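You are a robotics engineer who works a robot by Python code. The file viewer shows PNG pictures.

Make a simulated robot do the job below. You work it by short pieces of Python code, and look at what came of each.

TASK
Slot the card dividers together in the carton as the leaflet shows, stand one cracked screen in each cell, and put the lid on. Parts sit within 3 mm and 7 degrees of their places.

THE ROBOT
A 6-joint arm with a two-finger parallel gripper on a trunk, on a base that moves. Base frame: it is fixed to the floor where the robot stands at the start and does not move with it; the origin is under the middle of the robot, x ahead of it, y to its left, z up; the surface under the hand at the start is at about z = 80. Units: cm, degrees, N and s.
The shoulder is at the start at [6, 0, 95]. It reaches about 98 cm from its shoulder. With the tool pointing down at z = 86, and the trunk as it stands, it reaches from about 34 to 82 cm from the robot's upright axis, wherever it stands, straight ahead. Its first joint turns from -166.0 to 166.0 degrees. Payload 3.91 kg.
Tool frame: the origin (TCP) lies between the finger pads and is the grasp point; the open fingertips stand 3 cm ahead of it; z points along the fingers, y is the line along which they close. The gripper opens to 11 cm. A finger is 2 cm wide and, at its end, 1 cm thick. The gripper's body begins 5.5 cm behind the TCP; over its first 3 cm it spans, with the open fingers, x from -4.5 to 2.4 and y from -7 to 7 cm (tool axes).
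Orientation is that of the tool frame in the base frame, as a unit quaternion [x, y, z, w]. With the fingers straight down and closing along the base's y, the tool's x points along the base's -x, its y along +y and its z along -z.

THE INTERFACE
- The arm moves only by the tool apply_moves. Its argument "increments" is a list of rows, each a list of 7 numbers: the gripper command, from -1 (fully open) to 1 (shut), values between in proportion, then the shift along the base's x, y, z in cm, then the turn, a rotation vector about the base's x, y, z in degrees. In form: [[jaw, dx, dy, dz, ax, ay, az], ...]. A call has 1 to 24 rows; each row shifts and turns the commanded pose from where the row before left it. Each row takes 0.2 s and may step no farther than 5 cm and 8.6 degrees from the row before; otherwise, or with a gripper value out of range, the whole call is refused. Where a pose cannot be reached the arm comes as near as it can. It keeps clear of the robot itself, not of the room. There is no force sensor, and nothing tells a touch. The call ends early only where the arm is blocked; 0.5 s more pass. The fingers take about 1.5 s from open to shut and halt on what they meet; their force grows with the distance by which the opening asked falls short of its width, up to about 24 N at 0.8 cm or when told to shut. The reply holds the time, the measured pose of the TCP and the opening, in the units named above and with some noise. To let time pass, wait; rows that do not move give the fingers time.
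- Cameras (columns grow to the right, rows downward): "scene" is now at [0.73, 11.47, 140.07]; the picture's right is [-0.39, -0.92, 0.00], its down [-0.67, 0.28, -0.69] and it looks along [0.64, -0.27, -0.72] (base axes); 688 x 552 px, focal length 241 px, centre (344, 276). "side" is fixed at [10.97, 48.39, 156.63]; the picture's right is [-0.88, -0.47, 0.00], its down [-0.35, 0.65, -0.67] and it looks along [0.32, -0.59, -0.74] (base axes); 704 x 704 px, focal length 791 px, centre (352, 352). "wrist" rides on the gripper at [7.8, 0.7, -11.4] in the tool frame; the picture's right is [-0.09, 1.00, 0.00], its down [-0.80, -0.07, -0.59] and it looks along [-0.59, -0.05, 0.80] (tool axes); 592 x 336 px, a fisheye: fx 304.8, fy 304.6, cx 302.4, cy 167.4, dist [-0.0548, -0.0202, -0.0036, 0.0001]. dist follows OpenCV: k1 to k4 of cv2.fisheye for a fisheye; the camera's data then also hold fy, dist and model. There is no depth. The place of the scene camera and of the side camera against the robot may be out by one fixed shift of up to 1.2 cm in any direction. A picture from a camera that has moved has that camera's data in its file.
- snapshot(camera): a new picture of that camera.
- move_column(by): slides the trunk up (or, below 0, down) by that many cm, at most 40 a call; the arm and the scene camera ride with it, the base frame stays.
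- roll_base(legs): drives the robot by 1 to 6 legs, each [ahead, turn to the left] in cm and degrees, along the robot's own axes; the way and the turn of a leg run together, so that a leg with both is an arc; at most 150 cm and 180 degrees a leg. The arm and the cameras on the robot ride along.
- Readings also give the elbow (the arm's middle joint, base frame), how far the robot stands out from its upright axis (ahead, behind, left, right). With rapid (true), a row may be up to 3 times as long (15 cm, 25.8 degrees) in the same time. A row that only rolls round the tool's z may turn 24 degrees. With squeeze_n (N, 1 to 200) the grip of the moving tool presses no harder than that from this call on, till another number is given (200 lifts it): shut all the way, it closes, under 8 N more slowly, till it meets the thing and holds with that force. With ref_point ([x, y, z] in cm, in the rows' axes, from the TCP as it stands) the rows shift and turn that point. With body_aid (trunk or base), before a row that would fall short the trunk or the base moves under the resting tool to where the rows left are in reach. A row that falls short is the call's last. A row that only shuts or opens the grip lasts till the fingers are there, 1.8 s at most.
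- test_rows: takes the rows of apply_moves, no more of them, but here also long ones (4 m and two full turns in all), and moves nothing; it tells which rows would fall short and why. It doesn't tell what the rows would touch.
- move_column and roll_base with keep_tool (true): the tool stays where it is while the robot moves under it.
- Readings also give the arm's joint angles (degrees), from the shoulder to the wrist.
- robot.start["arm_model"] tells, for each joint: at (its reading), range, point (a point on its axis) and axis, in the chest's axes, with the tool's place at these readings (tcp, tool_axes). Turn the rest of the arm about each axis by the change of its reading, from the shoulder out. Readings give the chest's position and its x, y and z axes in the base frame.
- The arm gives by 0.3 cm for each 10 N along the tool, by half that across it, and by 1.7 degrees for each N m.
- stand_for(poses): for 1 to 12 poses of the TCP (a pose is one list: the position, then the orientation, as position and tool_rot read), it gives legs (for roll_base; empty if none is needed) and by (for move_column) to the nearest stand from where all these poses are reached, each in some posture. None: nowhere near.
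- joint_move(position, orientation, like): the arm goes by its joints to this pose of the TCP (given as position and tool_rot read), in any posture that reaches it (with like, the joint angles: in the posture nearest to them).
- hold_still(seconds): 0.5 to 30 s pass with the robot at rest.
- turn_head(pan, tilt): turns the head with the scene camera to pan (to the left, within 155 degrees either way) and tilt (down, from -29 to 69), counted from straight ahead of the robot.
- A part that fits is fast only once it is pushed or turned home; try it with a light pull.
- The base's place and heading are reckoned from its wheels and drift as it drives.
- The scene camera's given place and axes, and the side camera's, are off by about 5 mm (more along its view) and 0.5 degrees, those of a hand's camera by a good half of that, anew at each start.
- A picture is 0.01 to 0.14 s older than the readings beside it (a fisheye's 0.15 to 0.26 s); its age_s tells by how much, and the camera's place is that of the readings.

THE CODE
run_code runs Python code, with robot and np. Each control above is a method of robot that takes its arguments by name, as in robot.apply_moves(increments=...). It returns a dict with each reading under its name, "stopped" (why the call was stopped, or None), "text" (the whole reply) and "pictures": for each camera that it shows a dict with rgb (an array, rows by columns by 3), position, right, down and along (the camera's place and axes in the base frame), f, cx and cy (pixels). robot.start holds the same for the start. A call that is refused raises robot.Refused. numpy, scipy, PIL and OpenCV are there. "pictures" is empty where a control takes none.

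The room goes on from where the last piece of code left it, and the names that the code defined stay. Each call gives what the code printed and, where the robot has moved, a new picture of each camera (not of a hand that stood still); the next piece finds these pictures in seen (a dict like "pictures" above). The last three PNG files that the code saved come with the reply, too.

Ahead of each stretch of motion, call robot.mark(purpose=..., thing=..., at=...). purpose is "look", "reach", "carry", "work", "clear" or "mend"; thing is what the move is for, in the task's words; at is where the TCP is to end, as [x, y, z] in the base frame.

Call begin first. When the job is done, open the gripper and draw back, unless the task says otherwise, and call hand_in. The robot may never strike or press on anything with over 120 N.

Request:
begin()

```text
The code runs in /workdir/runs/start0.
time: 0.0
position: [39.22, -15.79, 109.41]
tool_rot: [0.0, 1.0, 0.0, -0.001]
width: 11.0
joint angles: [25.5, -5.5, 0.0, 109.3, 0.0, 76.1, -25.5]
elbow: [5.93, -0.03, 135.09]
trunk travel left (down, up): [-37.5, 23.5]
robot x, y, heading: [-0.03, -0.08, -0.2]
stands out: [44.4, 26.0, 26.3, 26.3]
chest position: [-0.07, 0.11, 95.0]
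chest axes: [[1.0, 0.0, 0.0], [0.0, 1.0, 0.0], [0.0, 0.0, 1.0]]
head pan, tilt: [-22.9, 46.4]
at 0 s; pictures: scene, wrist, side
```

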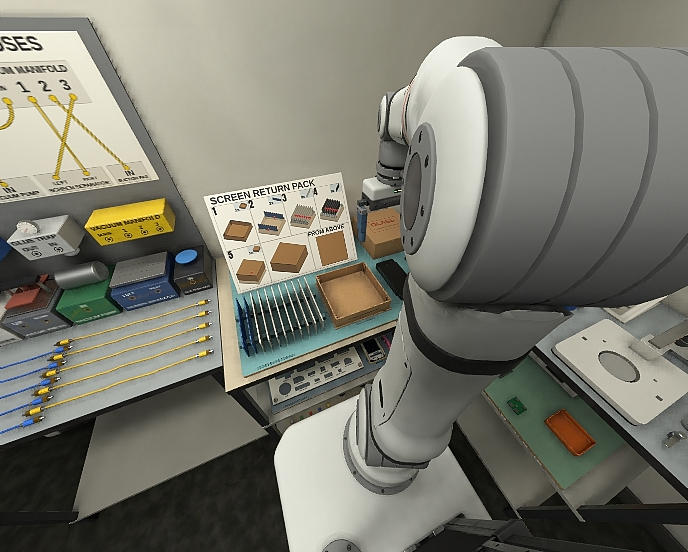

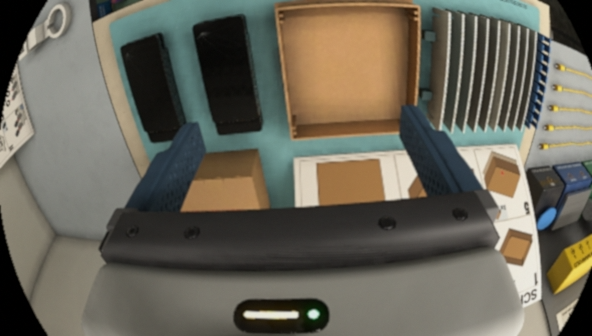

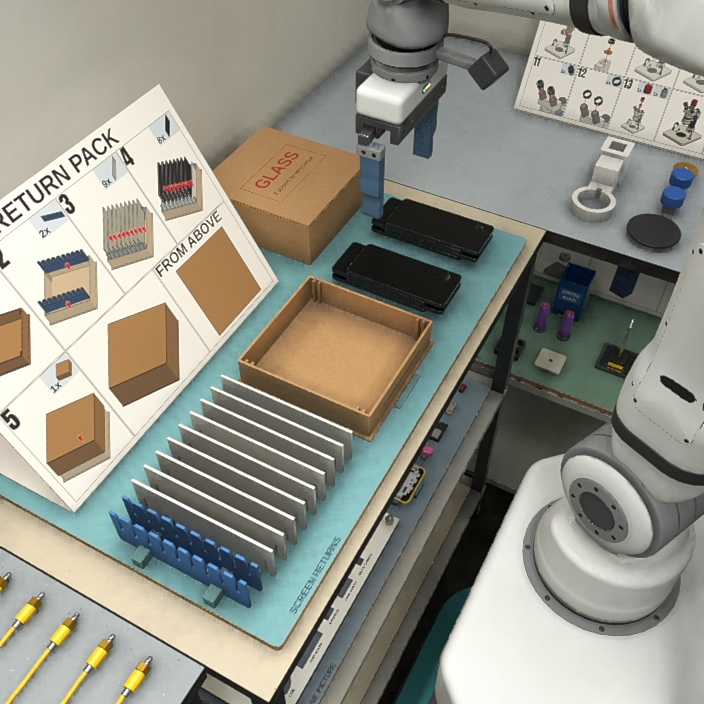

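```python
import cv2, numpy as np, json
from PIL import Image
S=robot.start
print(S.keys())
print(S['text'])
print(S['arm_model'])
for k,p in S['pictures'].items():
    print(k,{a:(b if a!='rgb' else b.shape) for a,b in p.items()})
def crop(p,x0,y0,x1,y1,s,name):
    im=p['rgb'] if isinstance(p,dict) else p
    c=cv2.resize(im[y0:y1,x0:x1],None,fx=s,fy=s,interpolation=cv2.INTER_CUBIC)
    Image.fromarray(c).save(name)
P=S['pictures']
crop(P['side'],0,80,300,520,3,'a.png')
crop(P['side'],80,260,460,660,3,'b.png')
crop(P['scene'],190,160,420,400,5,'c.png')
```

```text
dict_keys(['stopped', 'text', 'time', 'position', 'tool_rot', 'width', 'joint angles', 'elbow', 'trunk travel left (down, up)', 'robot x, y, heading', 'stands out', 'chest position', 'chest axes', 'head pan, tilt', 'pictures', 'arm_model'])
time: 0.0
position: [39.22, -15.79, 109.41]
tool_rot: [0.0, 1.0, 0.0, -0.001]
width: 11.0
joint angles: [25.5, -5.5, 0.0, 109.3, 0.0, 76.1, -25.5]
elbow: [5.93, -0.03, 135.09]
trunk travel left (down, up): [-37.5, 23.5]
robot x, y, heading: [-0.03, -0.08, -0.2]
stands out: [44.4, 26.0, 26.3, 26.3]
chest position: [-0.07, 0.11, 95.0]
chest axes: [[1.0, 0.0, 0.0], [0.0, 1.0, 0.0], [0.0, 0.0, 1.0]]
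head pan, tilt: [-22.9, 46.4]
{'at': [25.46, -5.47, 0.0, 109.35, 0.0, 76.13, -25.46], 'range': [[-164.0, 164.0], [-84.0, 118.0], [0.0, 0.0], [2.0, 147.0], [-164.0, 164.0], [-115.0, 115.0], [-172.0, 172.0]], 'point': [[6.0, 0.0, -15.98], [6.0, 0.0, 0.02], [4.96, 0.49, 11.96], [5.95, 0.02, 40.19], [17.15, -5.31, 41.02], [39.2, -15.81, 34.99], [39.2, -15.81, 27.99]], 'axis': [[0.0, 0.0, -1.0], [0.4299, 0.9029, 0.0], [0.0, 0.0, 0.0], [0.4299, 0.9029, 0.0], [0.8766, -0.4173, -0.2398], [0.4298, 0.9029, -0.0001], [-0.0001, 0.0, -1.0]], 'slides': [False, False, False, False, False, False, False], 'tcp': [39.2, -15.81, 14.49], 'tool_axes': [[-1.0, 0.0, 0.0001], [0.0, 1.0, 0.0], [-0.0001, 0.0, -1.0]]}
scene {'position': array([  0.73,  11.47, 140.07]), 'right': array([-0.3888, -0.9213,  0.    ]), 'down': array([-0.667 ,  0.2814, -0.6899]), 'along': array([ 0.6356, -0.2682, -0.7239]), 'f': 241.2, 'cx': 344.0, 'cy': 276.0, 'age_s': 0.026, 'rgb': (552, 688, 3)}
wrist {'position': array([ 31.36, -15.12, 120.9 ]), 'right': array([ 8.780e-02,  9.961e-01, -6.000e-04]), 'down': array([ 0.8008, -0.0702,  0.5949]), 'along': array([ 0.5926, -0.0526, -0.8038]), 'f': 304.8, 'cx': 302.4, 'cy': 167.4, 'fy': 304.6, 'dist': array([-0.0548, -0.0202, -0.0036,  0.0001]), 'model': 'fisheye', 'age_s': 0.186, 'rgb': (336, 592, 3)}
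side {'position': array([ 10.97,  48.39, 156.63]), 'right': array([-0.882 , -0.4712,  0.    ]), 'down': array([-0.3495,  0.6543, -0.6707]), 'along': array([ 0.316 , -0.5915, -0.7418]), 'f': 791.2, 'cx': 352.0, 'cy': 352.0, 'age_s': 0.108, 'rgb': (704, 704, 3)}
at 0 s; pictures: a.png, b.png, c.png
```

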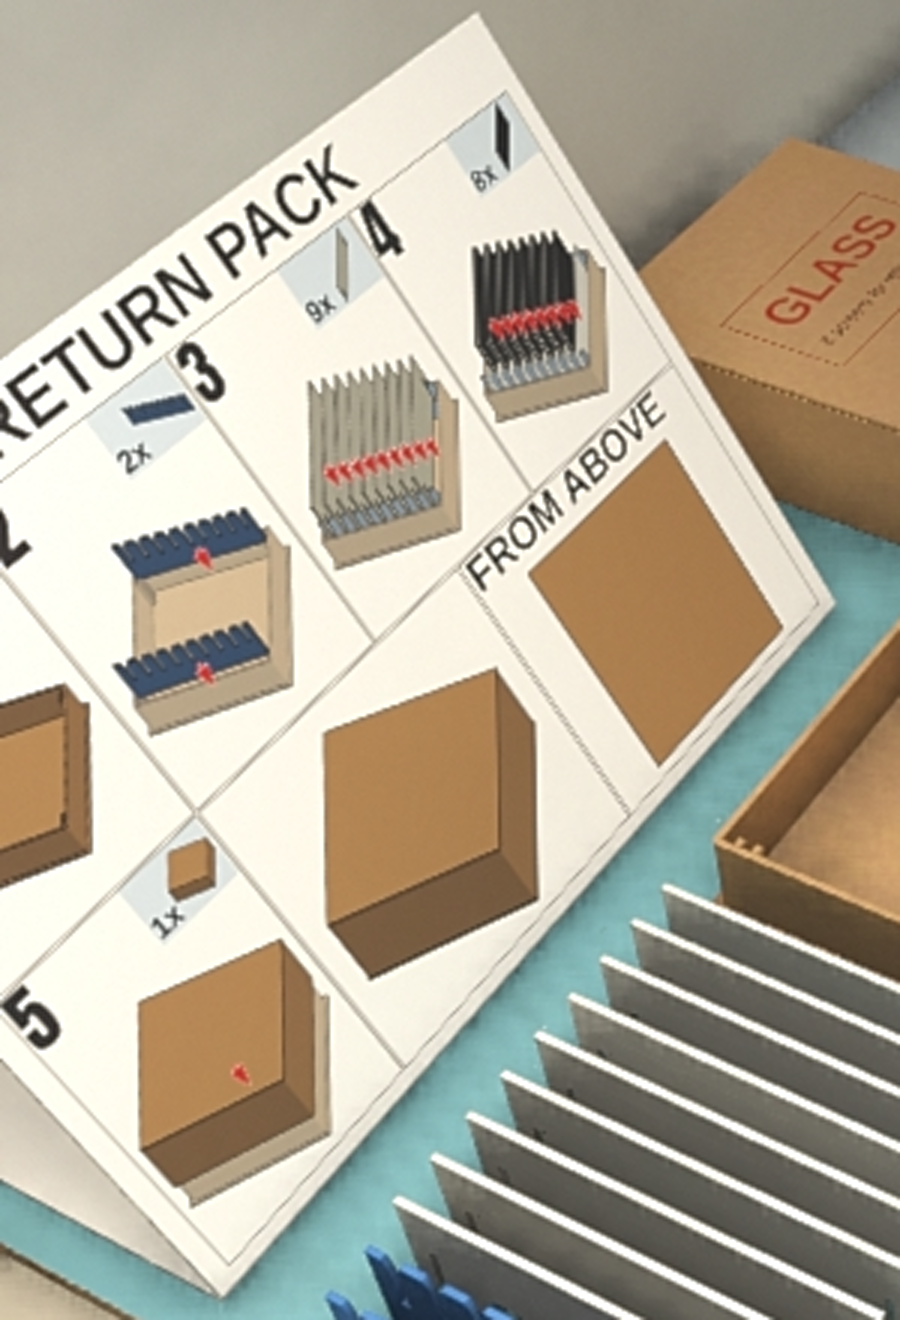

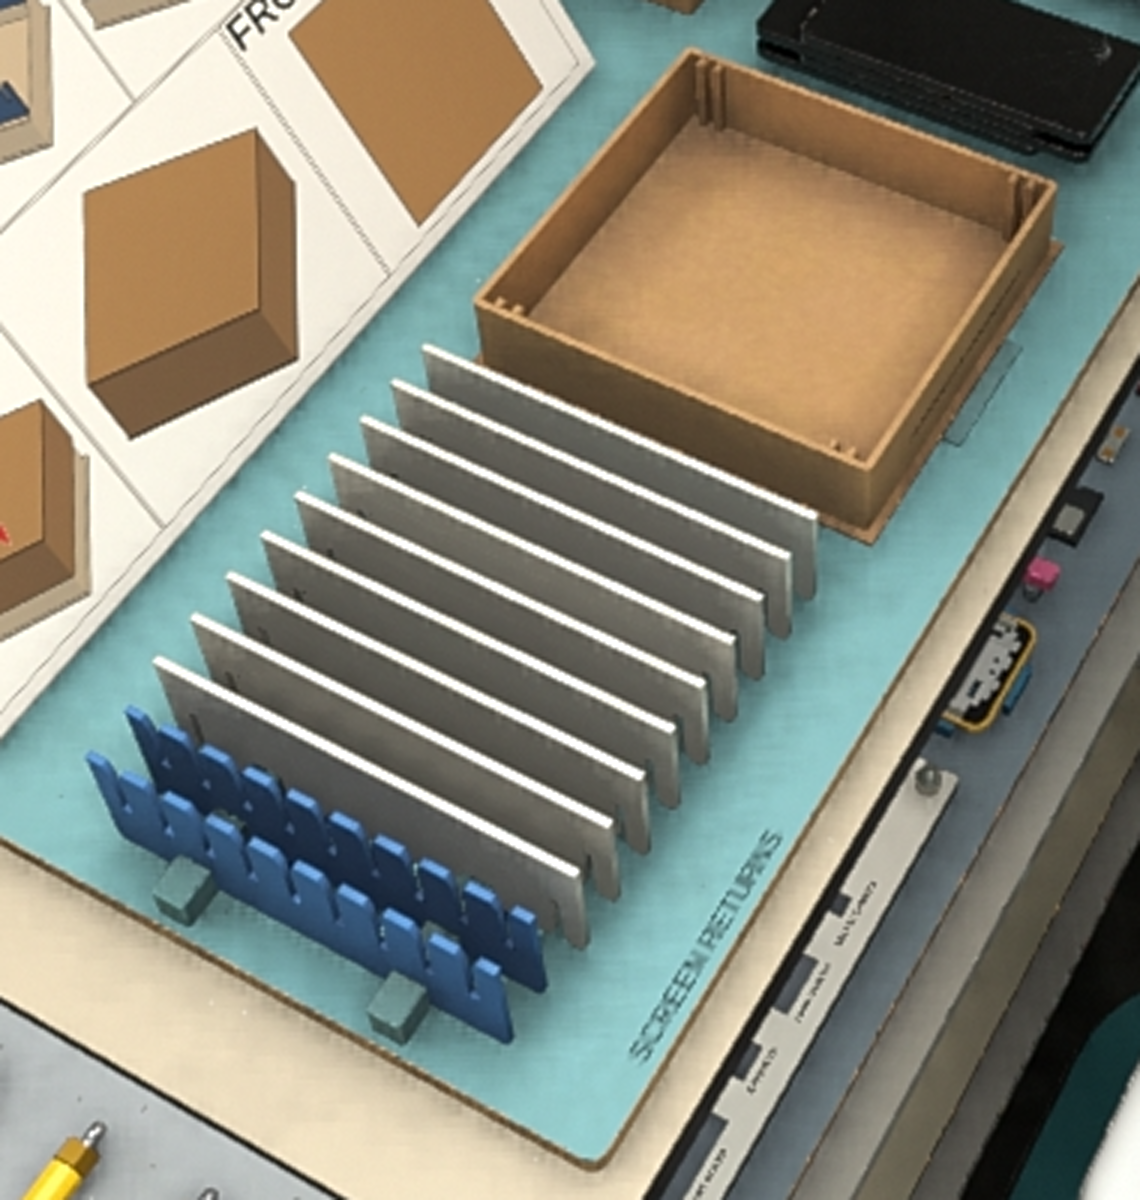

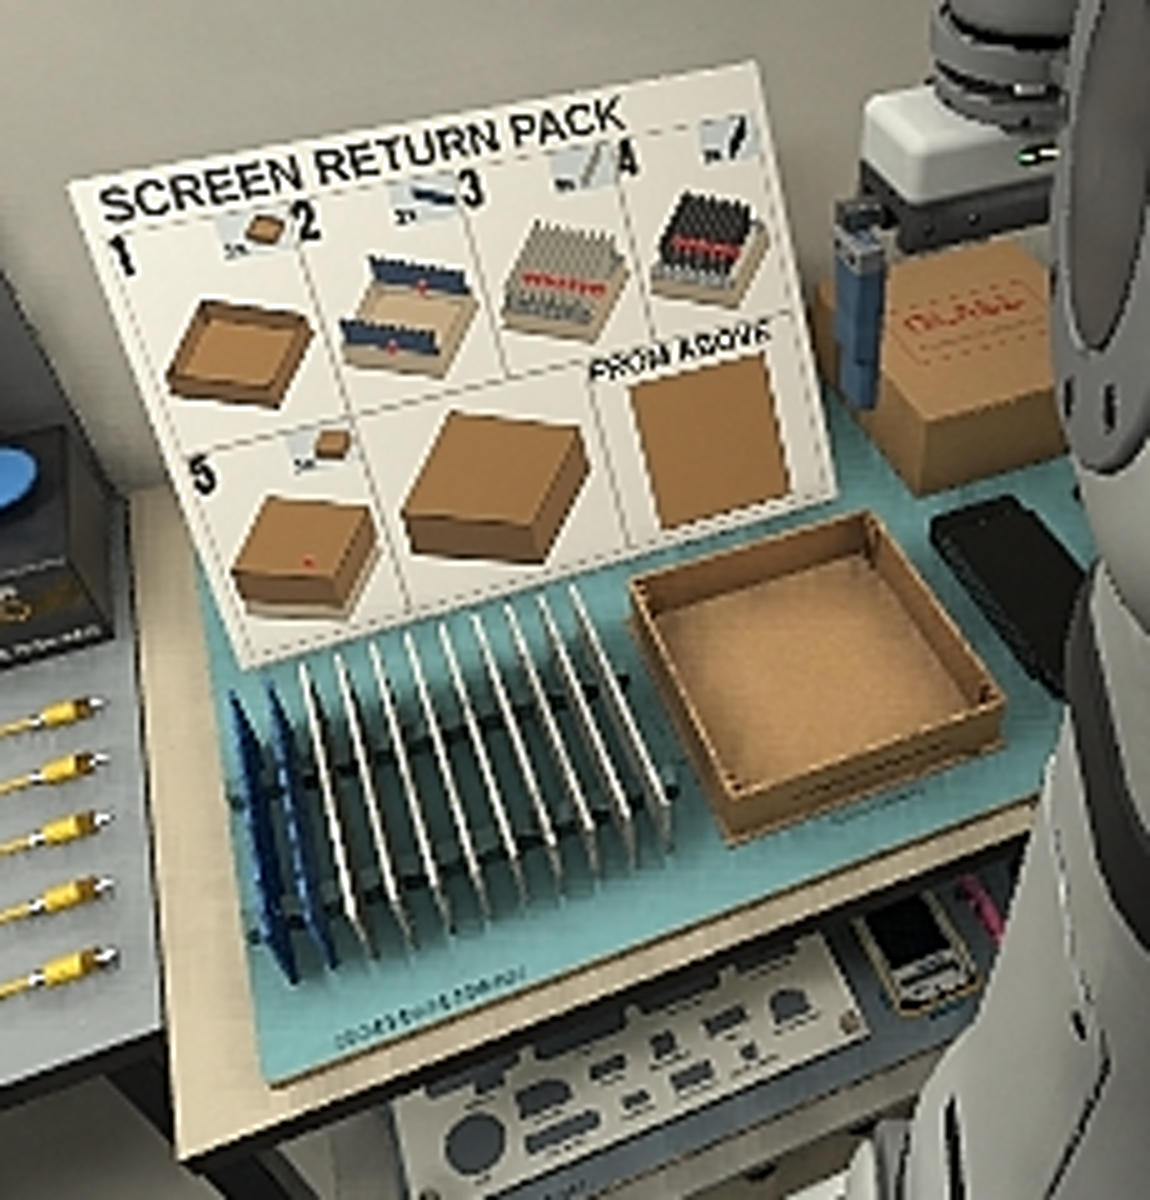

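```python
crop(P['side'],200,100,540,340,4,'a.png')
crop(P['wrist'],90,0,592,230,3,'b.png')
crop(P['side'],90,440,310,630,6,'c.png')
```

```text
at 0 s; pictures: a.png, b.png, c.png
```

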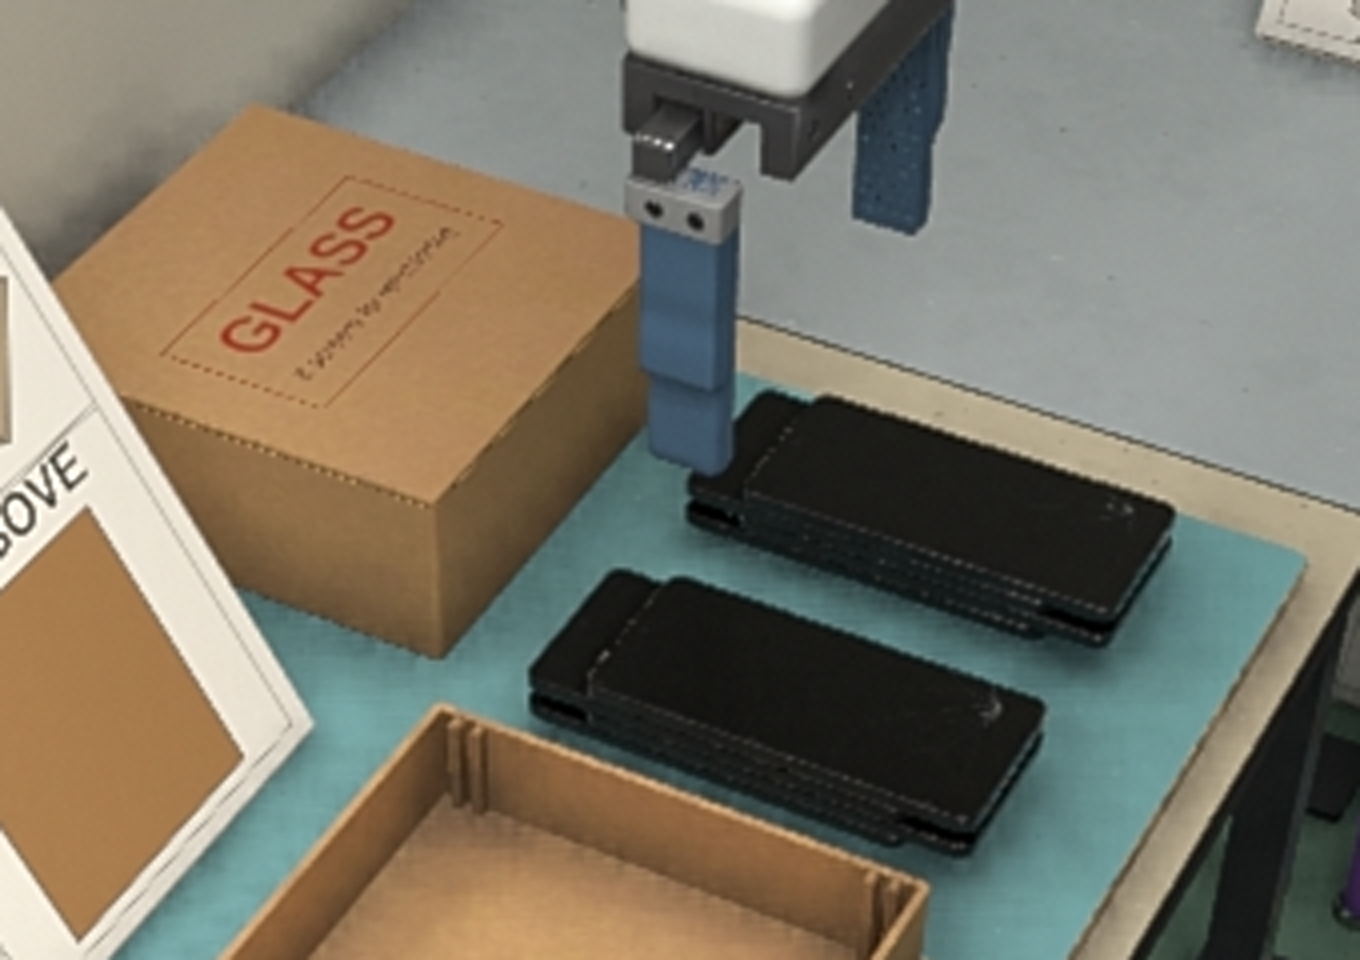

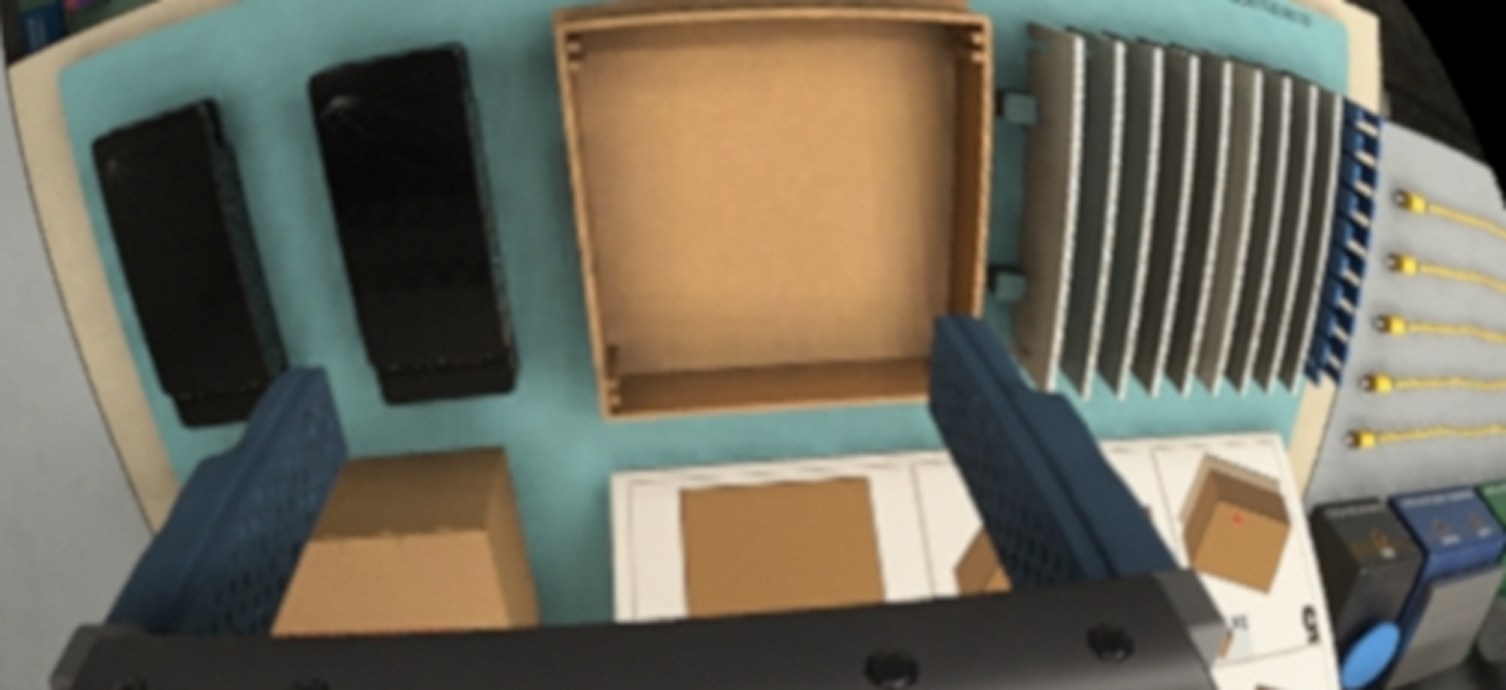

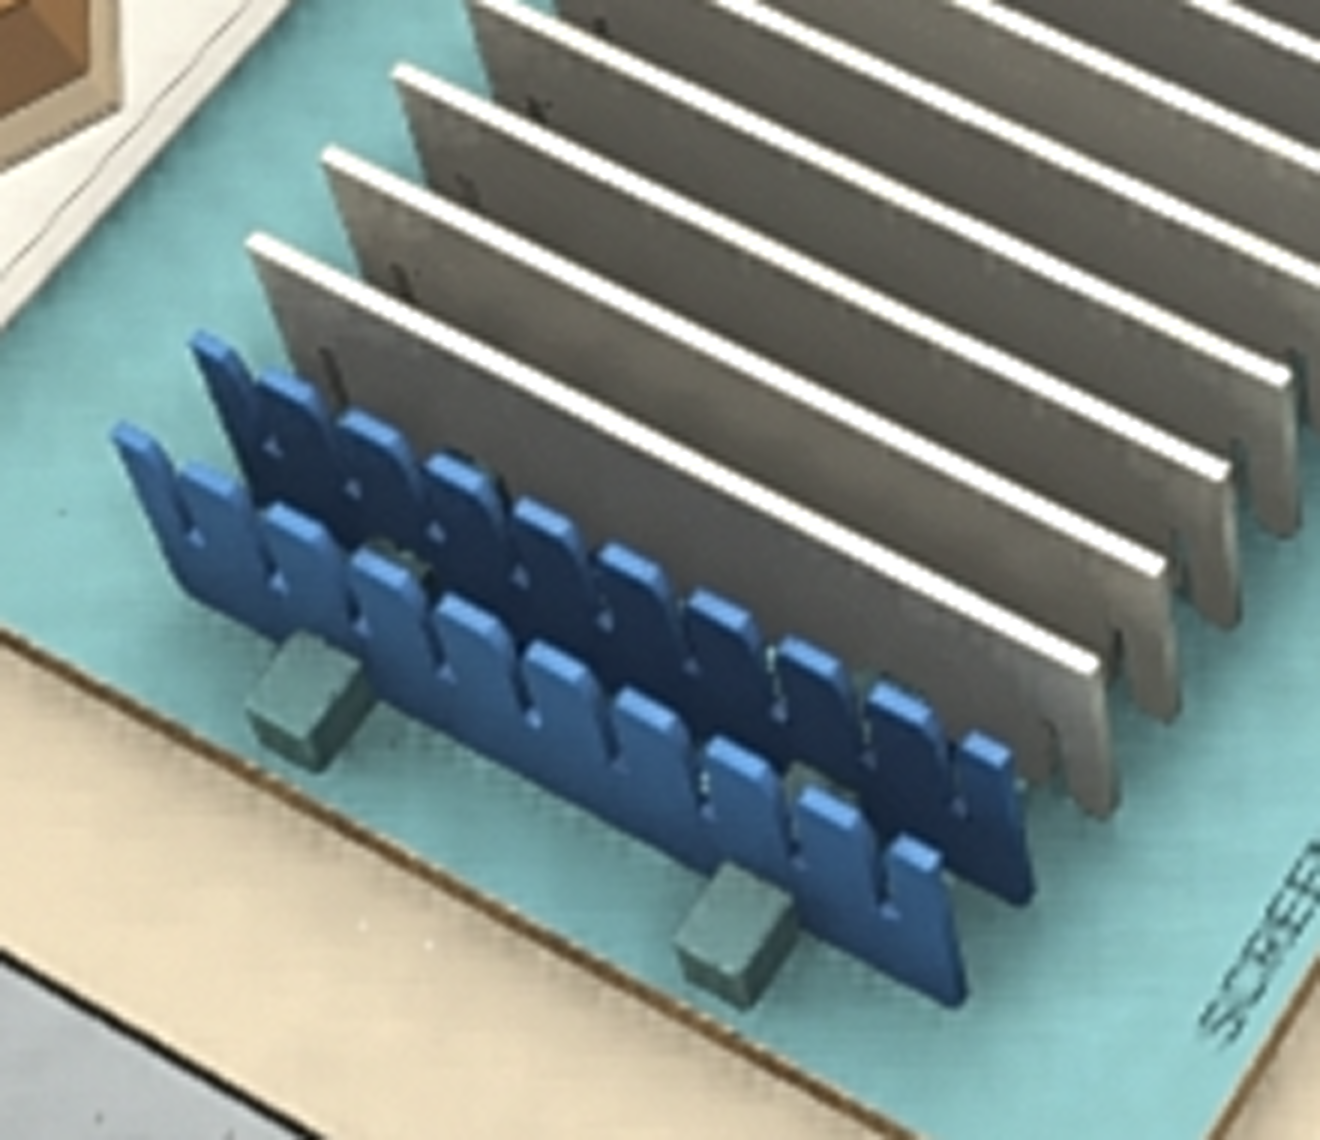

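```python
from scipy.spatial.transform import Rotation as Rot
from scipy.optimize import least_squares
def snap(cam,n=1):
    ims=[];ps=[]
    for i in range(n):
        r=robot.snapshot(camera=cam); p=r['pictures'][cam]; ims.append(p['rgb'].astype(np.float32)); ps.append(p)
    q=dict(ps[-1]); q['rgb']=np.clip(np.mean(ims,0)+0.5,0,255).astype(np.uint8); q['f32']=np.mean(ims,0)
    for k in ['position','right','down','along']:
        q[k]=np.mean([p[k] for p in ps],0)
    q['r']=r
    return q
r=robot.snapshot(camera='wrist'); print(r.keys(), r['text'])
A0={c:snap(c,6) for c in ['side','scene','wrist']}
print(np.abs(A0['side']['rgb'].astype(float)-P['side']['rgb']).mean(),np.abs(A0['wrist']['rgb'].astype(float)-P['wrist']['rgb']).mean())
def Rm(p): return np.array([p['right'],p['down'],p['along']])
def proj(p,X):
    X=np.atleast_2d(np.asarray(X,float)); c=(X-p['position'])@Rm(p).T
    if 'dist' in p:
        r=np.hypot(c[:,0],c[:,1]); th=np.arctan2(r,c[:,2]); k=p['dist']
        td=th*(1+k[0]*th**2+k[1]*th**4+k[2]*th**6+k[3]*th**8); s=td/np.maximum(r,1e-9)
        return np.c_[p['cx']+p['f']*c[:,0]*s,p['cy']+p['fy']*c[:,1]*s]
    return np.c_[p['cx']+p['f']*c[:,0]/c[:,2],p['cy']+p['f']*c[:,1]/c[:,2]]
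def ray(p,u,v):
    if 'dist' in p:
        a=(u-p['cx'])/p['f']; b=(v-p['cy'])/p['fy']; td=np.hypot(a,b); k=p['dist']; th=td
        for i in range(30): th=td/(1+k[0]*th**2+k[1]*th**4+k[2]*th**6+k[3]*th**8)
        d=np.array([a/max(td,1e-9)*np.sin(th),b/max(td,1e-9)*np.sin(th),np.cos(th)])
    else:
        d=np.array([(u-p['cx'])/p['f'],(v-p['cy'])/p['f'],1.0]); d/=np.linalg.norm(d)
    return d@Rm(p)
def onz(p,u,v,z):
    d=ray(p,u,v); return p['position']+d*(z-p['position'][2])/d[2]
def tri(obs):
    A=np.zeros((3,3));b=np.zeros(3)
    for p,u,v in obs:
        d=ray(p,u,v);M=np.eye(3)-np.outer(d,d);A+=M;b+=M@p['position']
    X=np.linalg.solve(A,b)
    return X,[np.round(proj(p,X)[0]-[u,v],1) for p,u,v in obs]
np.set_printoptions(precision=2,suppress=True,linewidth=160)
sd,sc,wr=A0['side'],A0['scene'],A0['wrist']
pts={'c_far_right':[(sd,80+692/3,260+50/3),(wr,90+608/3,418/3),(sc,190+868/5,160+512/5)],
'c_near_right':[(sd,80+1055/3,260+185/3),(wr,90+557/3,18/3),(sc,190+1003/5,160+700/5)],
'c_near_left':[(sd,80+868/3,260+470/3),(wr,90+990/3,18/3),(sc,190+730/5,160+800/5)],
'c_far_left':[(sd,80+475/3,260+300/3),(sc,190+628/5,160+580/5)],
'lid_top_nl':[(sd,200+435/4,100+503/4),(wr,90+487/3,530/3),(sc,190+922/5,160+420/5)],
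'lid_bot_nl':[(sd,200+440/4,100+658/4),(wr,90+503/3,450/3),(sc,190+918/5,160+495/5)],
'div1_near':[(sd,80+815/3,260+515/3),(wr,90+1080/3,38/3),(sc,190+668/5,160+805/5)],
'div1_far':[(sd,80+425/3,260+347/3),(sc,190+575/5,160+590/5)],
'div9_near':[(sd,80+577/3,260+872/3),(sc,190+352/5,160+925/5)],
'div9_far':[(sd,80+155/3,260+660/3),(sc,190+303/5,160+665/5)],
'leaf_br':[(sd,80+594/3,260+63/3),(wr,90+610/3,474/3),(sc,190+838/5,160+497/5)],
'leaf_bl':[(sd,222/3,80+1298/3),(wr,90+1280/3,434/3),(sc,190+243/5,160+670/5)],
'leaf_tr':[(sd,477/3,80+12/3),(sc,190+755/5,160+60/5)],
}
for k,o in pts.items(): print(k,*tri(o))
```

```text
dict_keys(['stopped', 'text', 'taken', 'pictures']) taken
0.6752647210743802 0.7798842369154869
c_far_right [ 53.05 -18.21  84.48] [array([-1.4,  1.6]), array([ 1.4, -1.2]), array([ 1.1, -0.9])]
c_near_right [ 34.93 -18.11  84.86] [array([0.9, 0.7]), array([3.9, 2.6]), array([1.7, 0.1])]
c_near_left [35.01 -0.9  84.78] [array([0.5, 1.6]), array([1.3, 1.2]), array([ 0.9, -0.3])]
c_far_left [52.65 -0.76 85.21] [array([0.7, 1.8]), array([ 0.1, -0.7])]
lid_top_nl [ 56.62 -24.02  87.8 ] [array([-1.6,  0.8]), array([ 2.5, -0.9]), array([ 1.5, -0.6])]
lid_bot_nl [ 56.92 -24.37  80.43] [array([-1.3,  0.4]), array([ 1.2, -1.1]), array([ 0.8, -0.5])]
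div1_near [35.29  2.66 86.06] [array([1.2, 1.3]), array([0.3, 0.8]), array([ 0.1, -0.4])]
div1_far [52.64  2.63 85.75] [array([0.8, 2.2]), array([ 0.1, -0.8])]
div9_near [35.26 19.09 85.85] [array([2. , 3.5]), array([ 0.3, -1.6])]
div9_far [52.82 19.01 85.86] [array([0.7, 1.6]), array([ 0.1, -0.6])]
leaf_br [ 58.85 -18.83  80.7 ] [array([-1.1,  1.4]), array([ 1.2, -0.8]), array([ 1. , -0.7])]
leaf_bl [58.33 23.34 81.48] [array([0.8, 0.9]), array([-0.6, -1.2]), array([-0.6, -1. ])]
leaf_tr [ 72.74 -17.96 107.32] [array([0.4, 3. ]), array([ 0.3, -1.1])]
at 0 s; pictures: none, as the robot has not moved
```

```python
def ortho(p,x0,x1,y0,y1,z,s):
    # image: up = +x, right = -y
    xs=x1-(np.arange(int((x1-x0)*s))+0.5)/s; ys=y1-(np.arange(int((y1-y0)*s))+0.5)/s
    Y,X=np.meshgrid(ys,xs); uv=proj(p,np.c_[X.ravel(),Y.ravel(),np.full(X.size,z)]).astype(np.float32)
    im=cv2.remap(p['rgb'],uv[:,0].reshape(X.shape),uv[:,1].reshape(X.shape),cv2.INTER_CUBIC)
    return im
def grid(im,x0,x1,y0,y1,s,st=5):
    im=im.copy()
    for x in np.arange(np.ceil(x0/st)*st,x1,st):
        r=int((x1-x)*s); cv2.line(im,(0,r),(im.shape[1],r),(255,0,0),1); cv2.putText(im,'%g'%x,(2,r-2),0,0.45,(255,255,0),1)
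    for y in np.arange(np.ceil(y0/st)*st,y1,st):
        c=int((y1-y)*s); cv2.line(im,(c,0),(c,im.shape[0]),(255,0,0),1); cv2.putText(im,'%g'%y,(c+2,12),0,0.45,(255,255,0),1)
    return im
B=(20,90,-60,35)
Image.fromarray(grid(ortho(sd,*B,80.3,14),*B,14)).save('a.png')
Image.fromarray(grid(ortho(wr,*B,80.3,14),*B,14)).save('b.png')
crop(sd,330,0,530,230,6,'c.png')
```

```text
at 0 s; pictures: a.png, b.png, c.png
```

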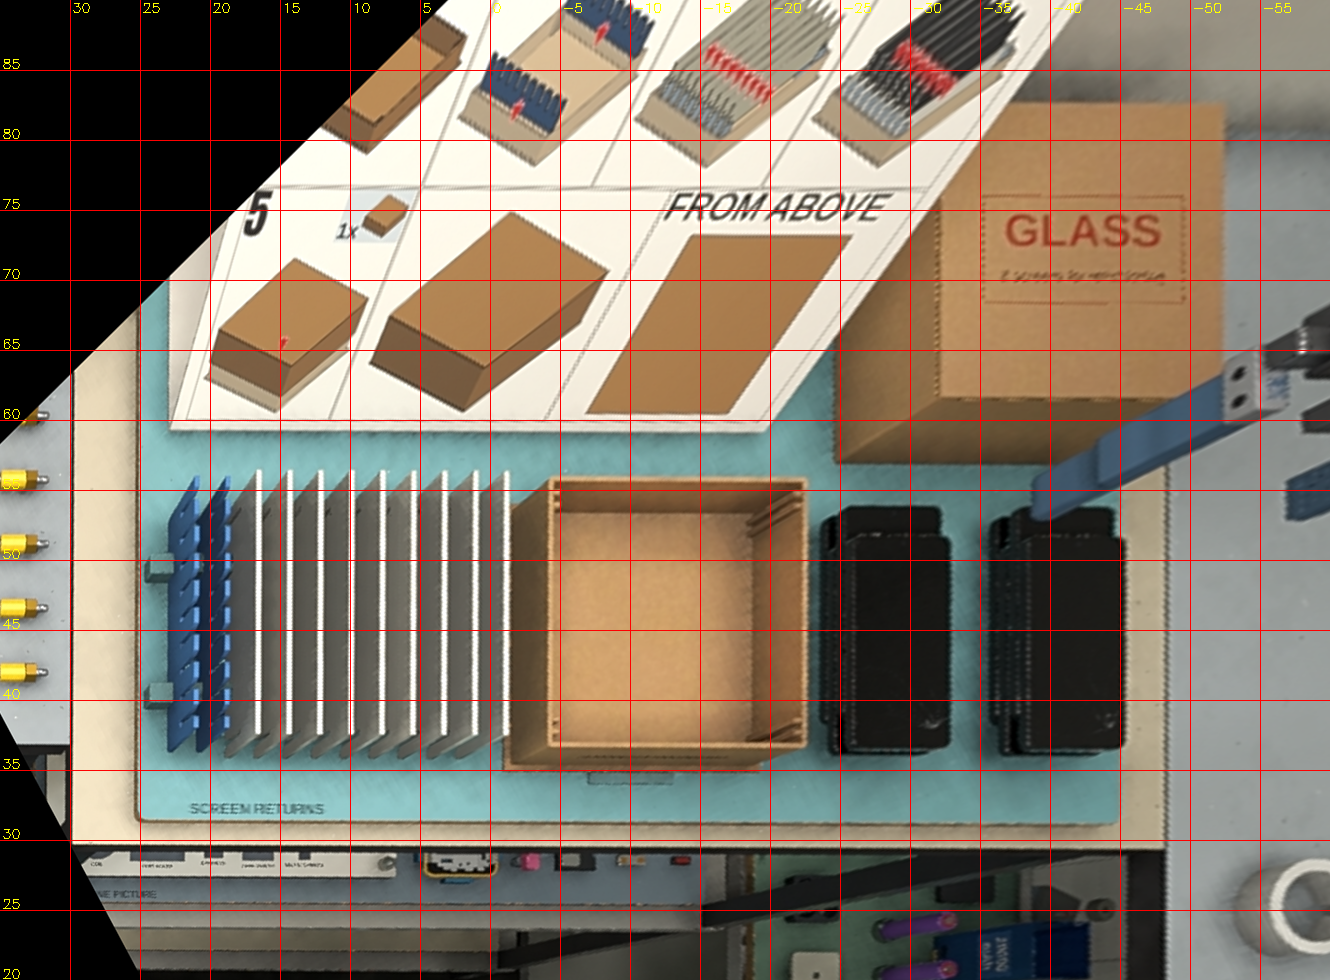

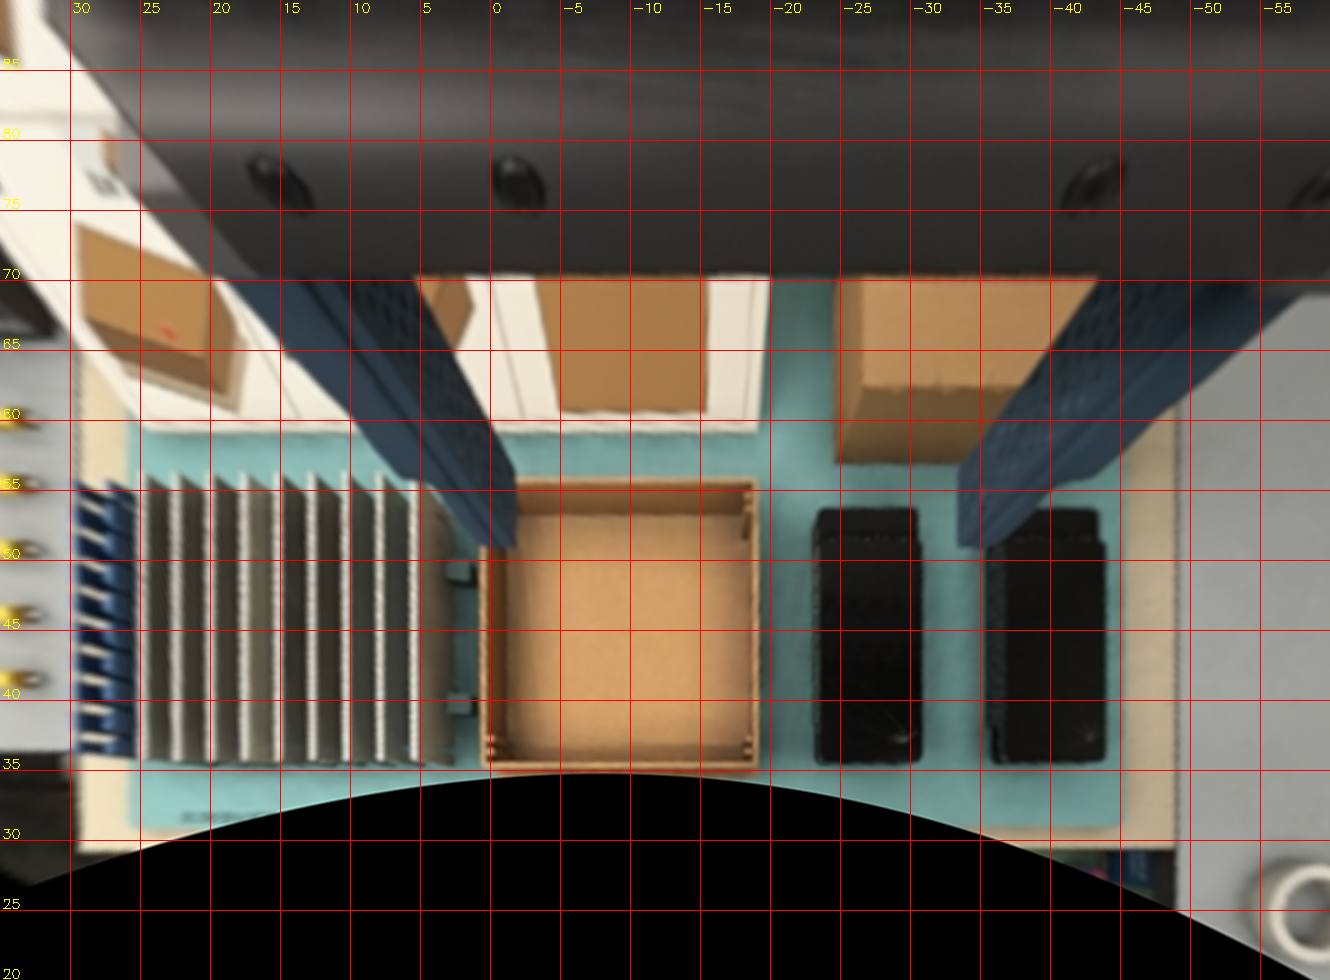

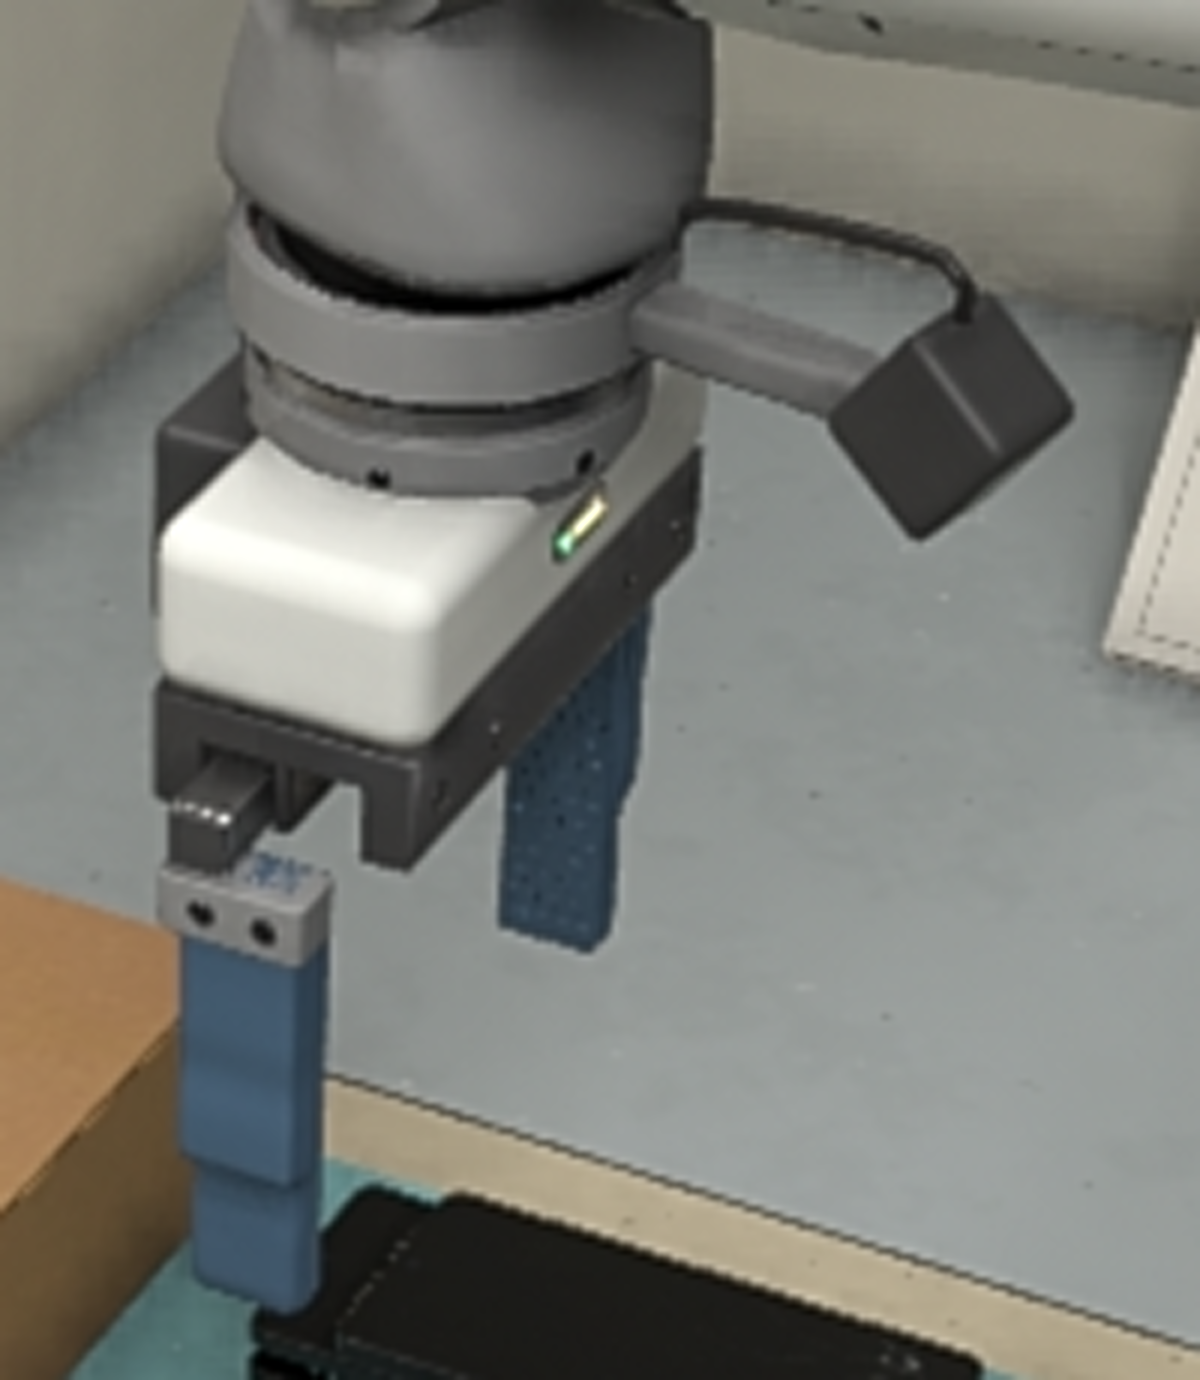

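```python
for i in range(4):
    p=robot.snapshot(camera='wrist')['pictures']['wrist']; print(np.round(p['position'],3).tolist(),p['right'].tolist(),p['along'].tolist())
# gripper geometry from side picture
def ony(p,u,v,y):
    d=ray(p,u,v); return p['position']+d*(y-p['position'][1])/d[1]
def onx(p,u,v,x):
    d=ray(p,u,v); return p['position']+d*(x-p['position'][0])/d[0]
c=lambda a,b:(330+a/6-0.5,b/6-0.5)
tcp0=np.array([39.2,-15.8,109.45])
for n,a,b,x in [('L tip outer near',300,1318,38.2),('L tip outer far',190,1280,40.2),('L step outer near',297,1185,38.2),('R tip outer..',595,952,38.2),('R tip inner far',497,925,40.2),('housing L near bottom',410,870,36.8),('housing R near bottom',695,550,36.8),('housing L near top',415,765,36.8),('housing R near top',700,450,36.8),('white top near',445,610,36.8),('blk',300,965,38.0),('blk top',303,910,38.0)]:
    print(n,onx(sd,*c(a,b),x)-tcp0)
AM=S['arm_model']
def fk(q,chest=np.array([-0.07,0.11,95.0])):
    R=np.eye(3);t=np.zeros(3);pts=[]
    for i in range(7):
        p0=np.array(AM['point'][i]); pts.append(R@p0+t+chest)
        if i==2: continue
        a=np.array(AM['axis'][i]);a=a/np.linalg.norm(a)
        Ri=Rot.from_rotvec(a*np.radians(q[i]-AM['at'][i])).as_matrix()
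        t=R@(p0-Ri@p0)+t;R=R@Ri
    return R@np.array(AM['tcp'])+t+chest, R@np.array(AM['tool_axes']).T, pts
print(fk(S['joint angles'])[:2])
```

```text
[31.36, -15.12, 120.9] [0.0878, 0.9961, -0.0006] [0.5926, -0.0526, -0.8038]
[31.36, -15.12, 120.9] [0.0878, 0.9961, -0.0006] [0.5926, -0.0526, -0.8038]
[31.36, -15.12, 120.9] [0.0878, 0.9961, -0.0006] [0.5926, -0.0526, -0.8038]
[31.36, -15.12, 120.9] [0.0878, 0.9961, -0.0006] [0.5926, -0.0526, -0.8038]
L tip outer near [-1.    7.38 -2.62]
L tip outer far [ 1.    7.52 -2.47]
L step outer near [-1.    7.65  0.28]
R tip outer.. [-1.   -4.49 -2.56]
R tip inner far [ 1.   -4.59 -2.67]
housing L near bottom [-2.4   6.93  6.19]
housing R near bottom [-2.4  -3.93  6.07]
housing L near top [-2.4   6.94  8.01]
housing R near top [-2.4  -3.72  7.96]
white top near [-2.4   6.14 10.16]
blk [-1.2   8.2   4.86]
blk top [-1.2   8.16  5.82]
(array([ 39.14, -15.73, 109.54]), array([[-1.,  0.,  0.],
       [-0.,  1., -0.],
       [-0., -0., -1.]]))
at 0 s; pictures: none, as the robot has not moved
```

```python
from scipy.spatial.transform import Slerp
R0=np.array([[-1.,0,0],[0,1,0],[0,0,-1]])
def RZ(a): return Rot.from_euler('z',a,degrees=True).as_matrix()
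def RY(a): return Rot.from_euler('y',a,degrees=True).as_matrix()
def RX(a): return Rot.from_euler('x',a,degrees=True).as_matrix()
def jw(w): return float(np.clip(1-w/5.5,-1,1))
ST={'p':np.array([39.2,-15.8,109.45]),'R':R0.copy(),'w':11.0}
LOG=[]
def plan(wps,start=None,acc=2.0):
    """wps: dicts p,R,w,v (cm/row),r (blend radius in cm-equivalents), om (deg/row)"""
    st=start or ST
    N=[dict(p=np.array(st['p'],float),R=st['R'],w=st['w'])]
    for w in wps:
        d=dict(p=np.array(w.get('p',N[-1]['p']),float),R=w.get('R',N[-1]['R']),w=w.get('w',N[-1]['w']),v=w.get('v',4.8),r=w.get('r',0),om=w.get('om',8.3))
        N.append(d)
    K=4.8/8.3
    L=[max(np.linalg.norm(b['p']-a['p']),K*np.degrees(Rot.from_matrix(b['R']@a['R'].T).magnitude()),1e-6) for a,b in zip(N[:-1],N[1:])]
    cs=np.r_[0,np.cumsum(L)]
    PP=np.array([n['p'] for n in N]); QQ=Rot.from_matrix([n['R'] for n in N]); sl=Slerp(cs,QQ)
    ss=np.linspace(0,cs[-1],max(60,int(cs[-1]*25)))
    lin=lambda s:np.array([np.interp(s,cs,PP[:,i]) for i in range(3)]).T
    pos=lin(ss); rot=sl(np.clip(ss,0,cs[-1])); q=rot.as_quat()
    for i in range(1,len(N)-1):
        r=min(N[i]['r'],L[i-1]*(1 if i==1 else .5),L[i]*(1 if i==len(N)-2 else .5))
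        if r<=0: continue
        m=np.abs(ss-cs[i])<r; t=((ss[m]-cs[i]+r)/(2*r))[:,None]
        a,b=max(cs[i]-r,0),min(cs[i]+r,cs[-1])
        pos[m]=(1-t)**2*lin(a)+2*t*(1-t)*PP[i]+t**2*lin(b)
        ra=(sl(a)*QQ[i].inv()).as_rotvec(); rb=(sl(b)*QQ[i].inv()).as_rotvec()
        if m.any(): q[m]=(Rot.from_rotvec((1-t)**2*ra+t**2*rb)*QQ[i]).as_quat()
    rot=Rot.from_quat(q)
    dp=np.linalg.norm(np.diff(pos,axis=0),axis=1); da=np.degrees((rot[1:]*rot[:-1].inv()).magnitude())
    ds=np.maximum(np.maximum(dp,K*da),1e-7)
    seg=np.clip(np.searchsorted(cs,(ss[1:]+ss[:-1])/2)-1,0,len(L)-1)
    vl=np.array([N[k+1]['v'] for k in seg]); ol=np.array([N[k+1]['om'] for k in seg])
    vmax=ds/np.maximum(np.maximum(dp/vl,da/ol),1e-9)
    v=np.r_[0.25,np.minimum(vmax[1:],vmax[:-1]),0.25]
    for i in range(1,len(N)-1):
        if N[i]['r']<=0:
            a=PP[i]-PP[i-1];b=PP[i+1]-PP[i]
            if a@b<0.9*np.linalg.norm(a)*np.linalg.norm(b): v[np.argmin(abs(ss-cs[i]))]=0.25
    for i in range(1,len(v)): v[i]=min(v[i],np.sqrt(v[i-1]**2+2*acc*ds[i-1]))
    for i in range(len(v)-2,-1,-1): v[i]=min(v[i],np.sqrt(v[i+1]**2+2*acc*ds[i]))
    T=np.r_[0,np.cumsum(ds/((v[1:]+v[:-1])/2))]
    n=max(1,int(np.ceil(T[-1]-0.02))); si=np.interp(np.linspace(0,T[-1],n+1),T,ss)
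    pk=np.array([np.interp(si,ss,pos[:,i]) for i in range(3)]).T; rk=Slerp(ss,rot)(np.clip(si,0,ss[-1]))
    rows=[]
    for k in range(n):
        sg=int(np.clip(np.searchsorted(cs,si[k]+1e-6)-1,0,len(L)-1))
        rows.append([jw(N[sg+1]['w'])]+(pk[k+1]-pk[k]).tolist()+np.degrees((rk[k+1]*rk[k].inv()).as_rotvec()).tolist())
    return rows,dict(p=N[-1]['p'],R=N[-1]['R'],w=N[-1]['w']),pk,rk
def rep(r):
    Rr=Rot.from_quat(r['tool_rot']).as_matrix()
    print('t',r['time'],'pos',r['position'],'err',np.array(r['position'])-ST['p'],'rot err',np.degrees(Rot.from_matrix(Rr@ST['R'].T).as_rotvec()),'w',r['width'],'q',r['joint angles'],'chz',r['chest position'][2],'STOP' if r['stopped'] else '',r['stopped'] or '')
class Halt(Exception): pass
def send(rows,**kw):
    global last
    nch=int(np.ceil(len(rows)/24)); 
    for ch in np.array_split(np.arange(len(rows)),nch):
        rr=[rows[i] for i in ch]
        last=robot.apply_moves(increments=rr,**kw)
        for row in rr:
            ST['p']=ST['p']+np.array(row[1:4]); ST['R']=Rot.from_rotvec(np.radians(row[4:7])).as_matrix()@ST['R']; ST['w']=5.5*(1-row[0])
        LOG.append((dict(ST),{k:v for k,v in last.items() if k!='pictures'}))
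        if last['stopped']:
            rep(last); print(last['text']); raise Halt()
    rep(last); return last
def go(*wps,acc=2.0,**kw):
    rows,e,_,_=plan(wps,acc=acc); return send(rows,**kw)
def grip(w,**kw): return send([[jw(w),0,0,0,0,0,0]],**kw)
VIEWS={}
def view(name,cams=('wrist','side'),n=4):
    v={c:snap(c,n) for c in cams}; v['cmd']=dict(ST); v['rd']={k:x for k,x in last.items() if k!='pictures'}; VIEWS[name]=v; return v
last=S
VIEWS['v0']=dict(A0,cmd=dict(ST),rd={k:x for k,x in S.items() if k!='pictures'})
robot.mark(purpose='reach',thing='first blue comb divider',at=[44,21.1,86])
go(dict(p=[41.5,-2,102],w=1.3))
print(last['text'],last['pictures'].keys())
v=view('v1')
crop(v['wrist'],0,0,592,336,2.5,'a.png')
```

```text
t 1.7 pos [41.32, -1.99, 101.88] err [-0.18  0.01 -0.12] rot err [-0.11  0.11 -0.11] w 1.31 q [3.2, -4.5, 0.0, 120.3, -0.1, 64.2, -3.1] chz 95.0  
time: 1.7
position: [41.32, -1.99, 101.88]
tool_rot: [0.001, 1.0, -0.001, -0.001]
width: 1.31
joint angles: [3.2, -4.5, 0.0, 120.3, -0.1, 64.2, -3.1]
elbow: [6.56, -0.04, 135.44]
joints allow a turn about the tool's z of: [170.0, -170.0]
trunk travel left (down, up): [-37.5, 23.5]
robot x, y, heading: [-0.03, -0.08, -0.2]
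stands out: [46.0, 26.0, 26.3, 26.3]
chest position: [-0.06, 0.11, 95.0]
chest axes: [[1.0, 0.0, -0.0001], [0.0, 1.0, 0.0], [0.0001, 0.0, 1.0]]
head pan, tilt: [-22.9, 46.4] dict_keys([])
at 2 s; pictures: scene, wrist, side, a.png
```

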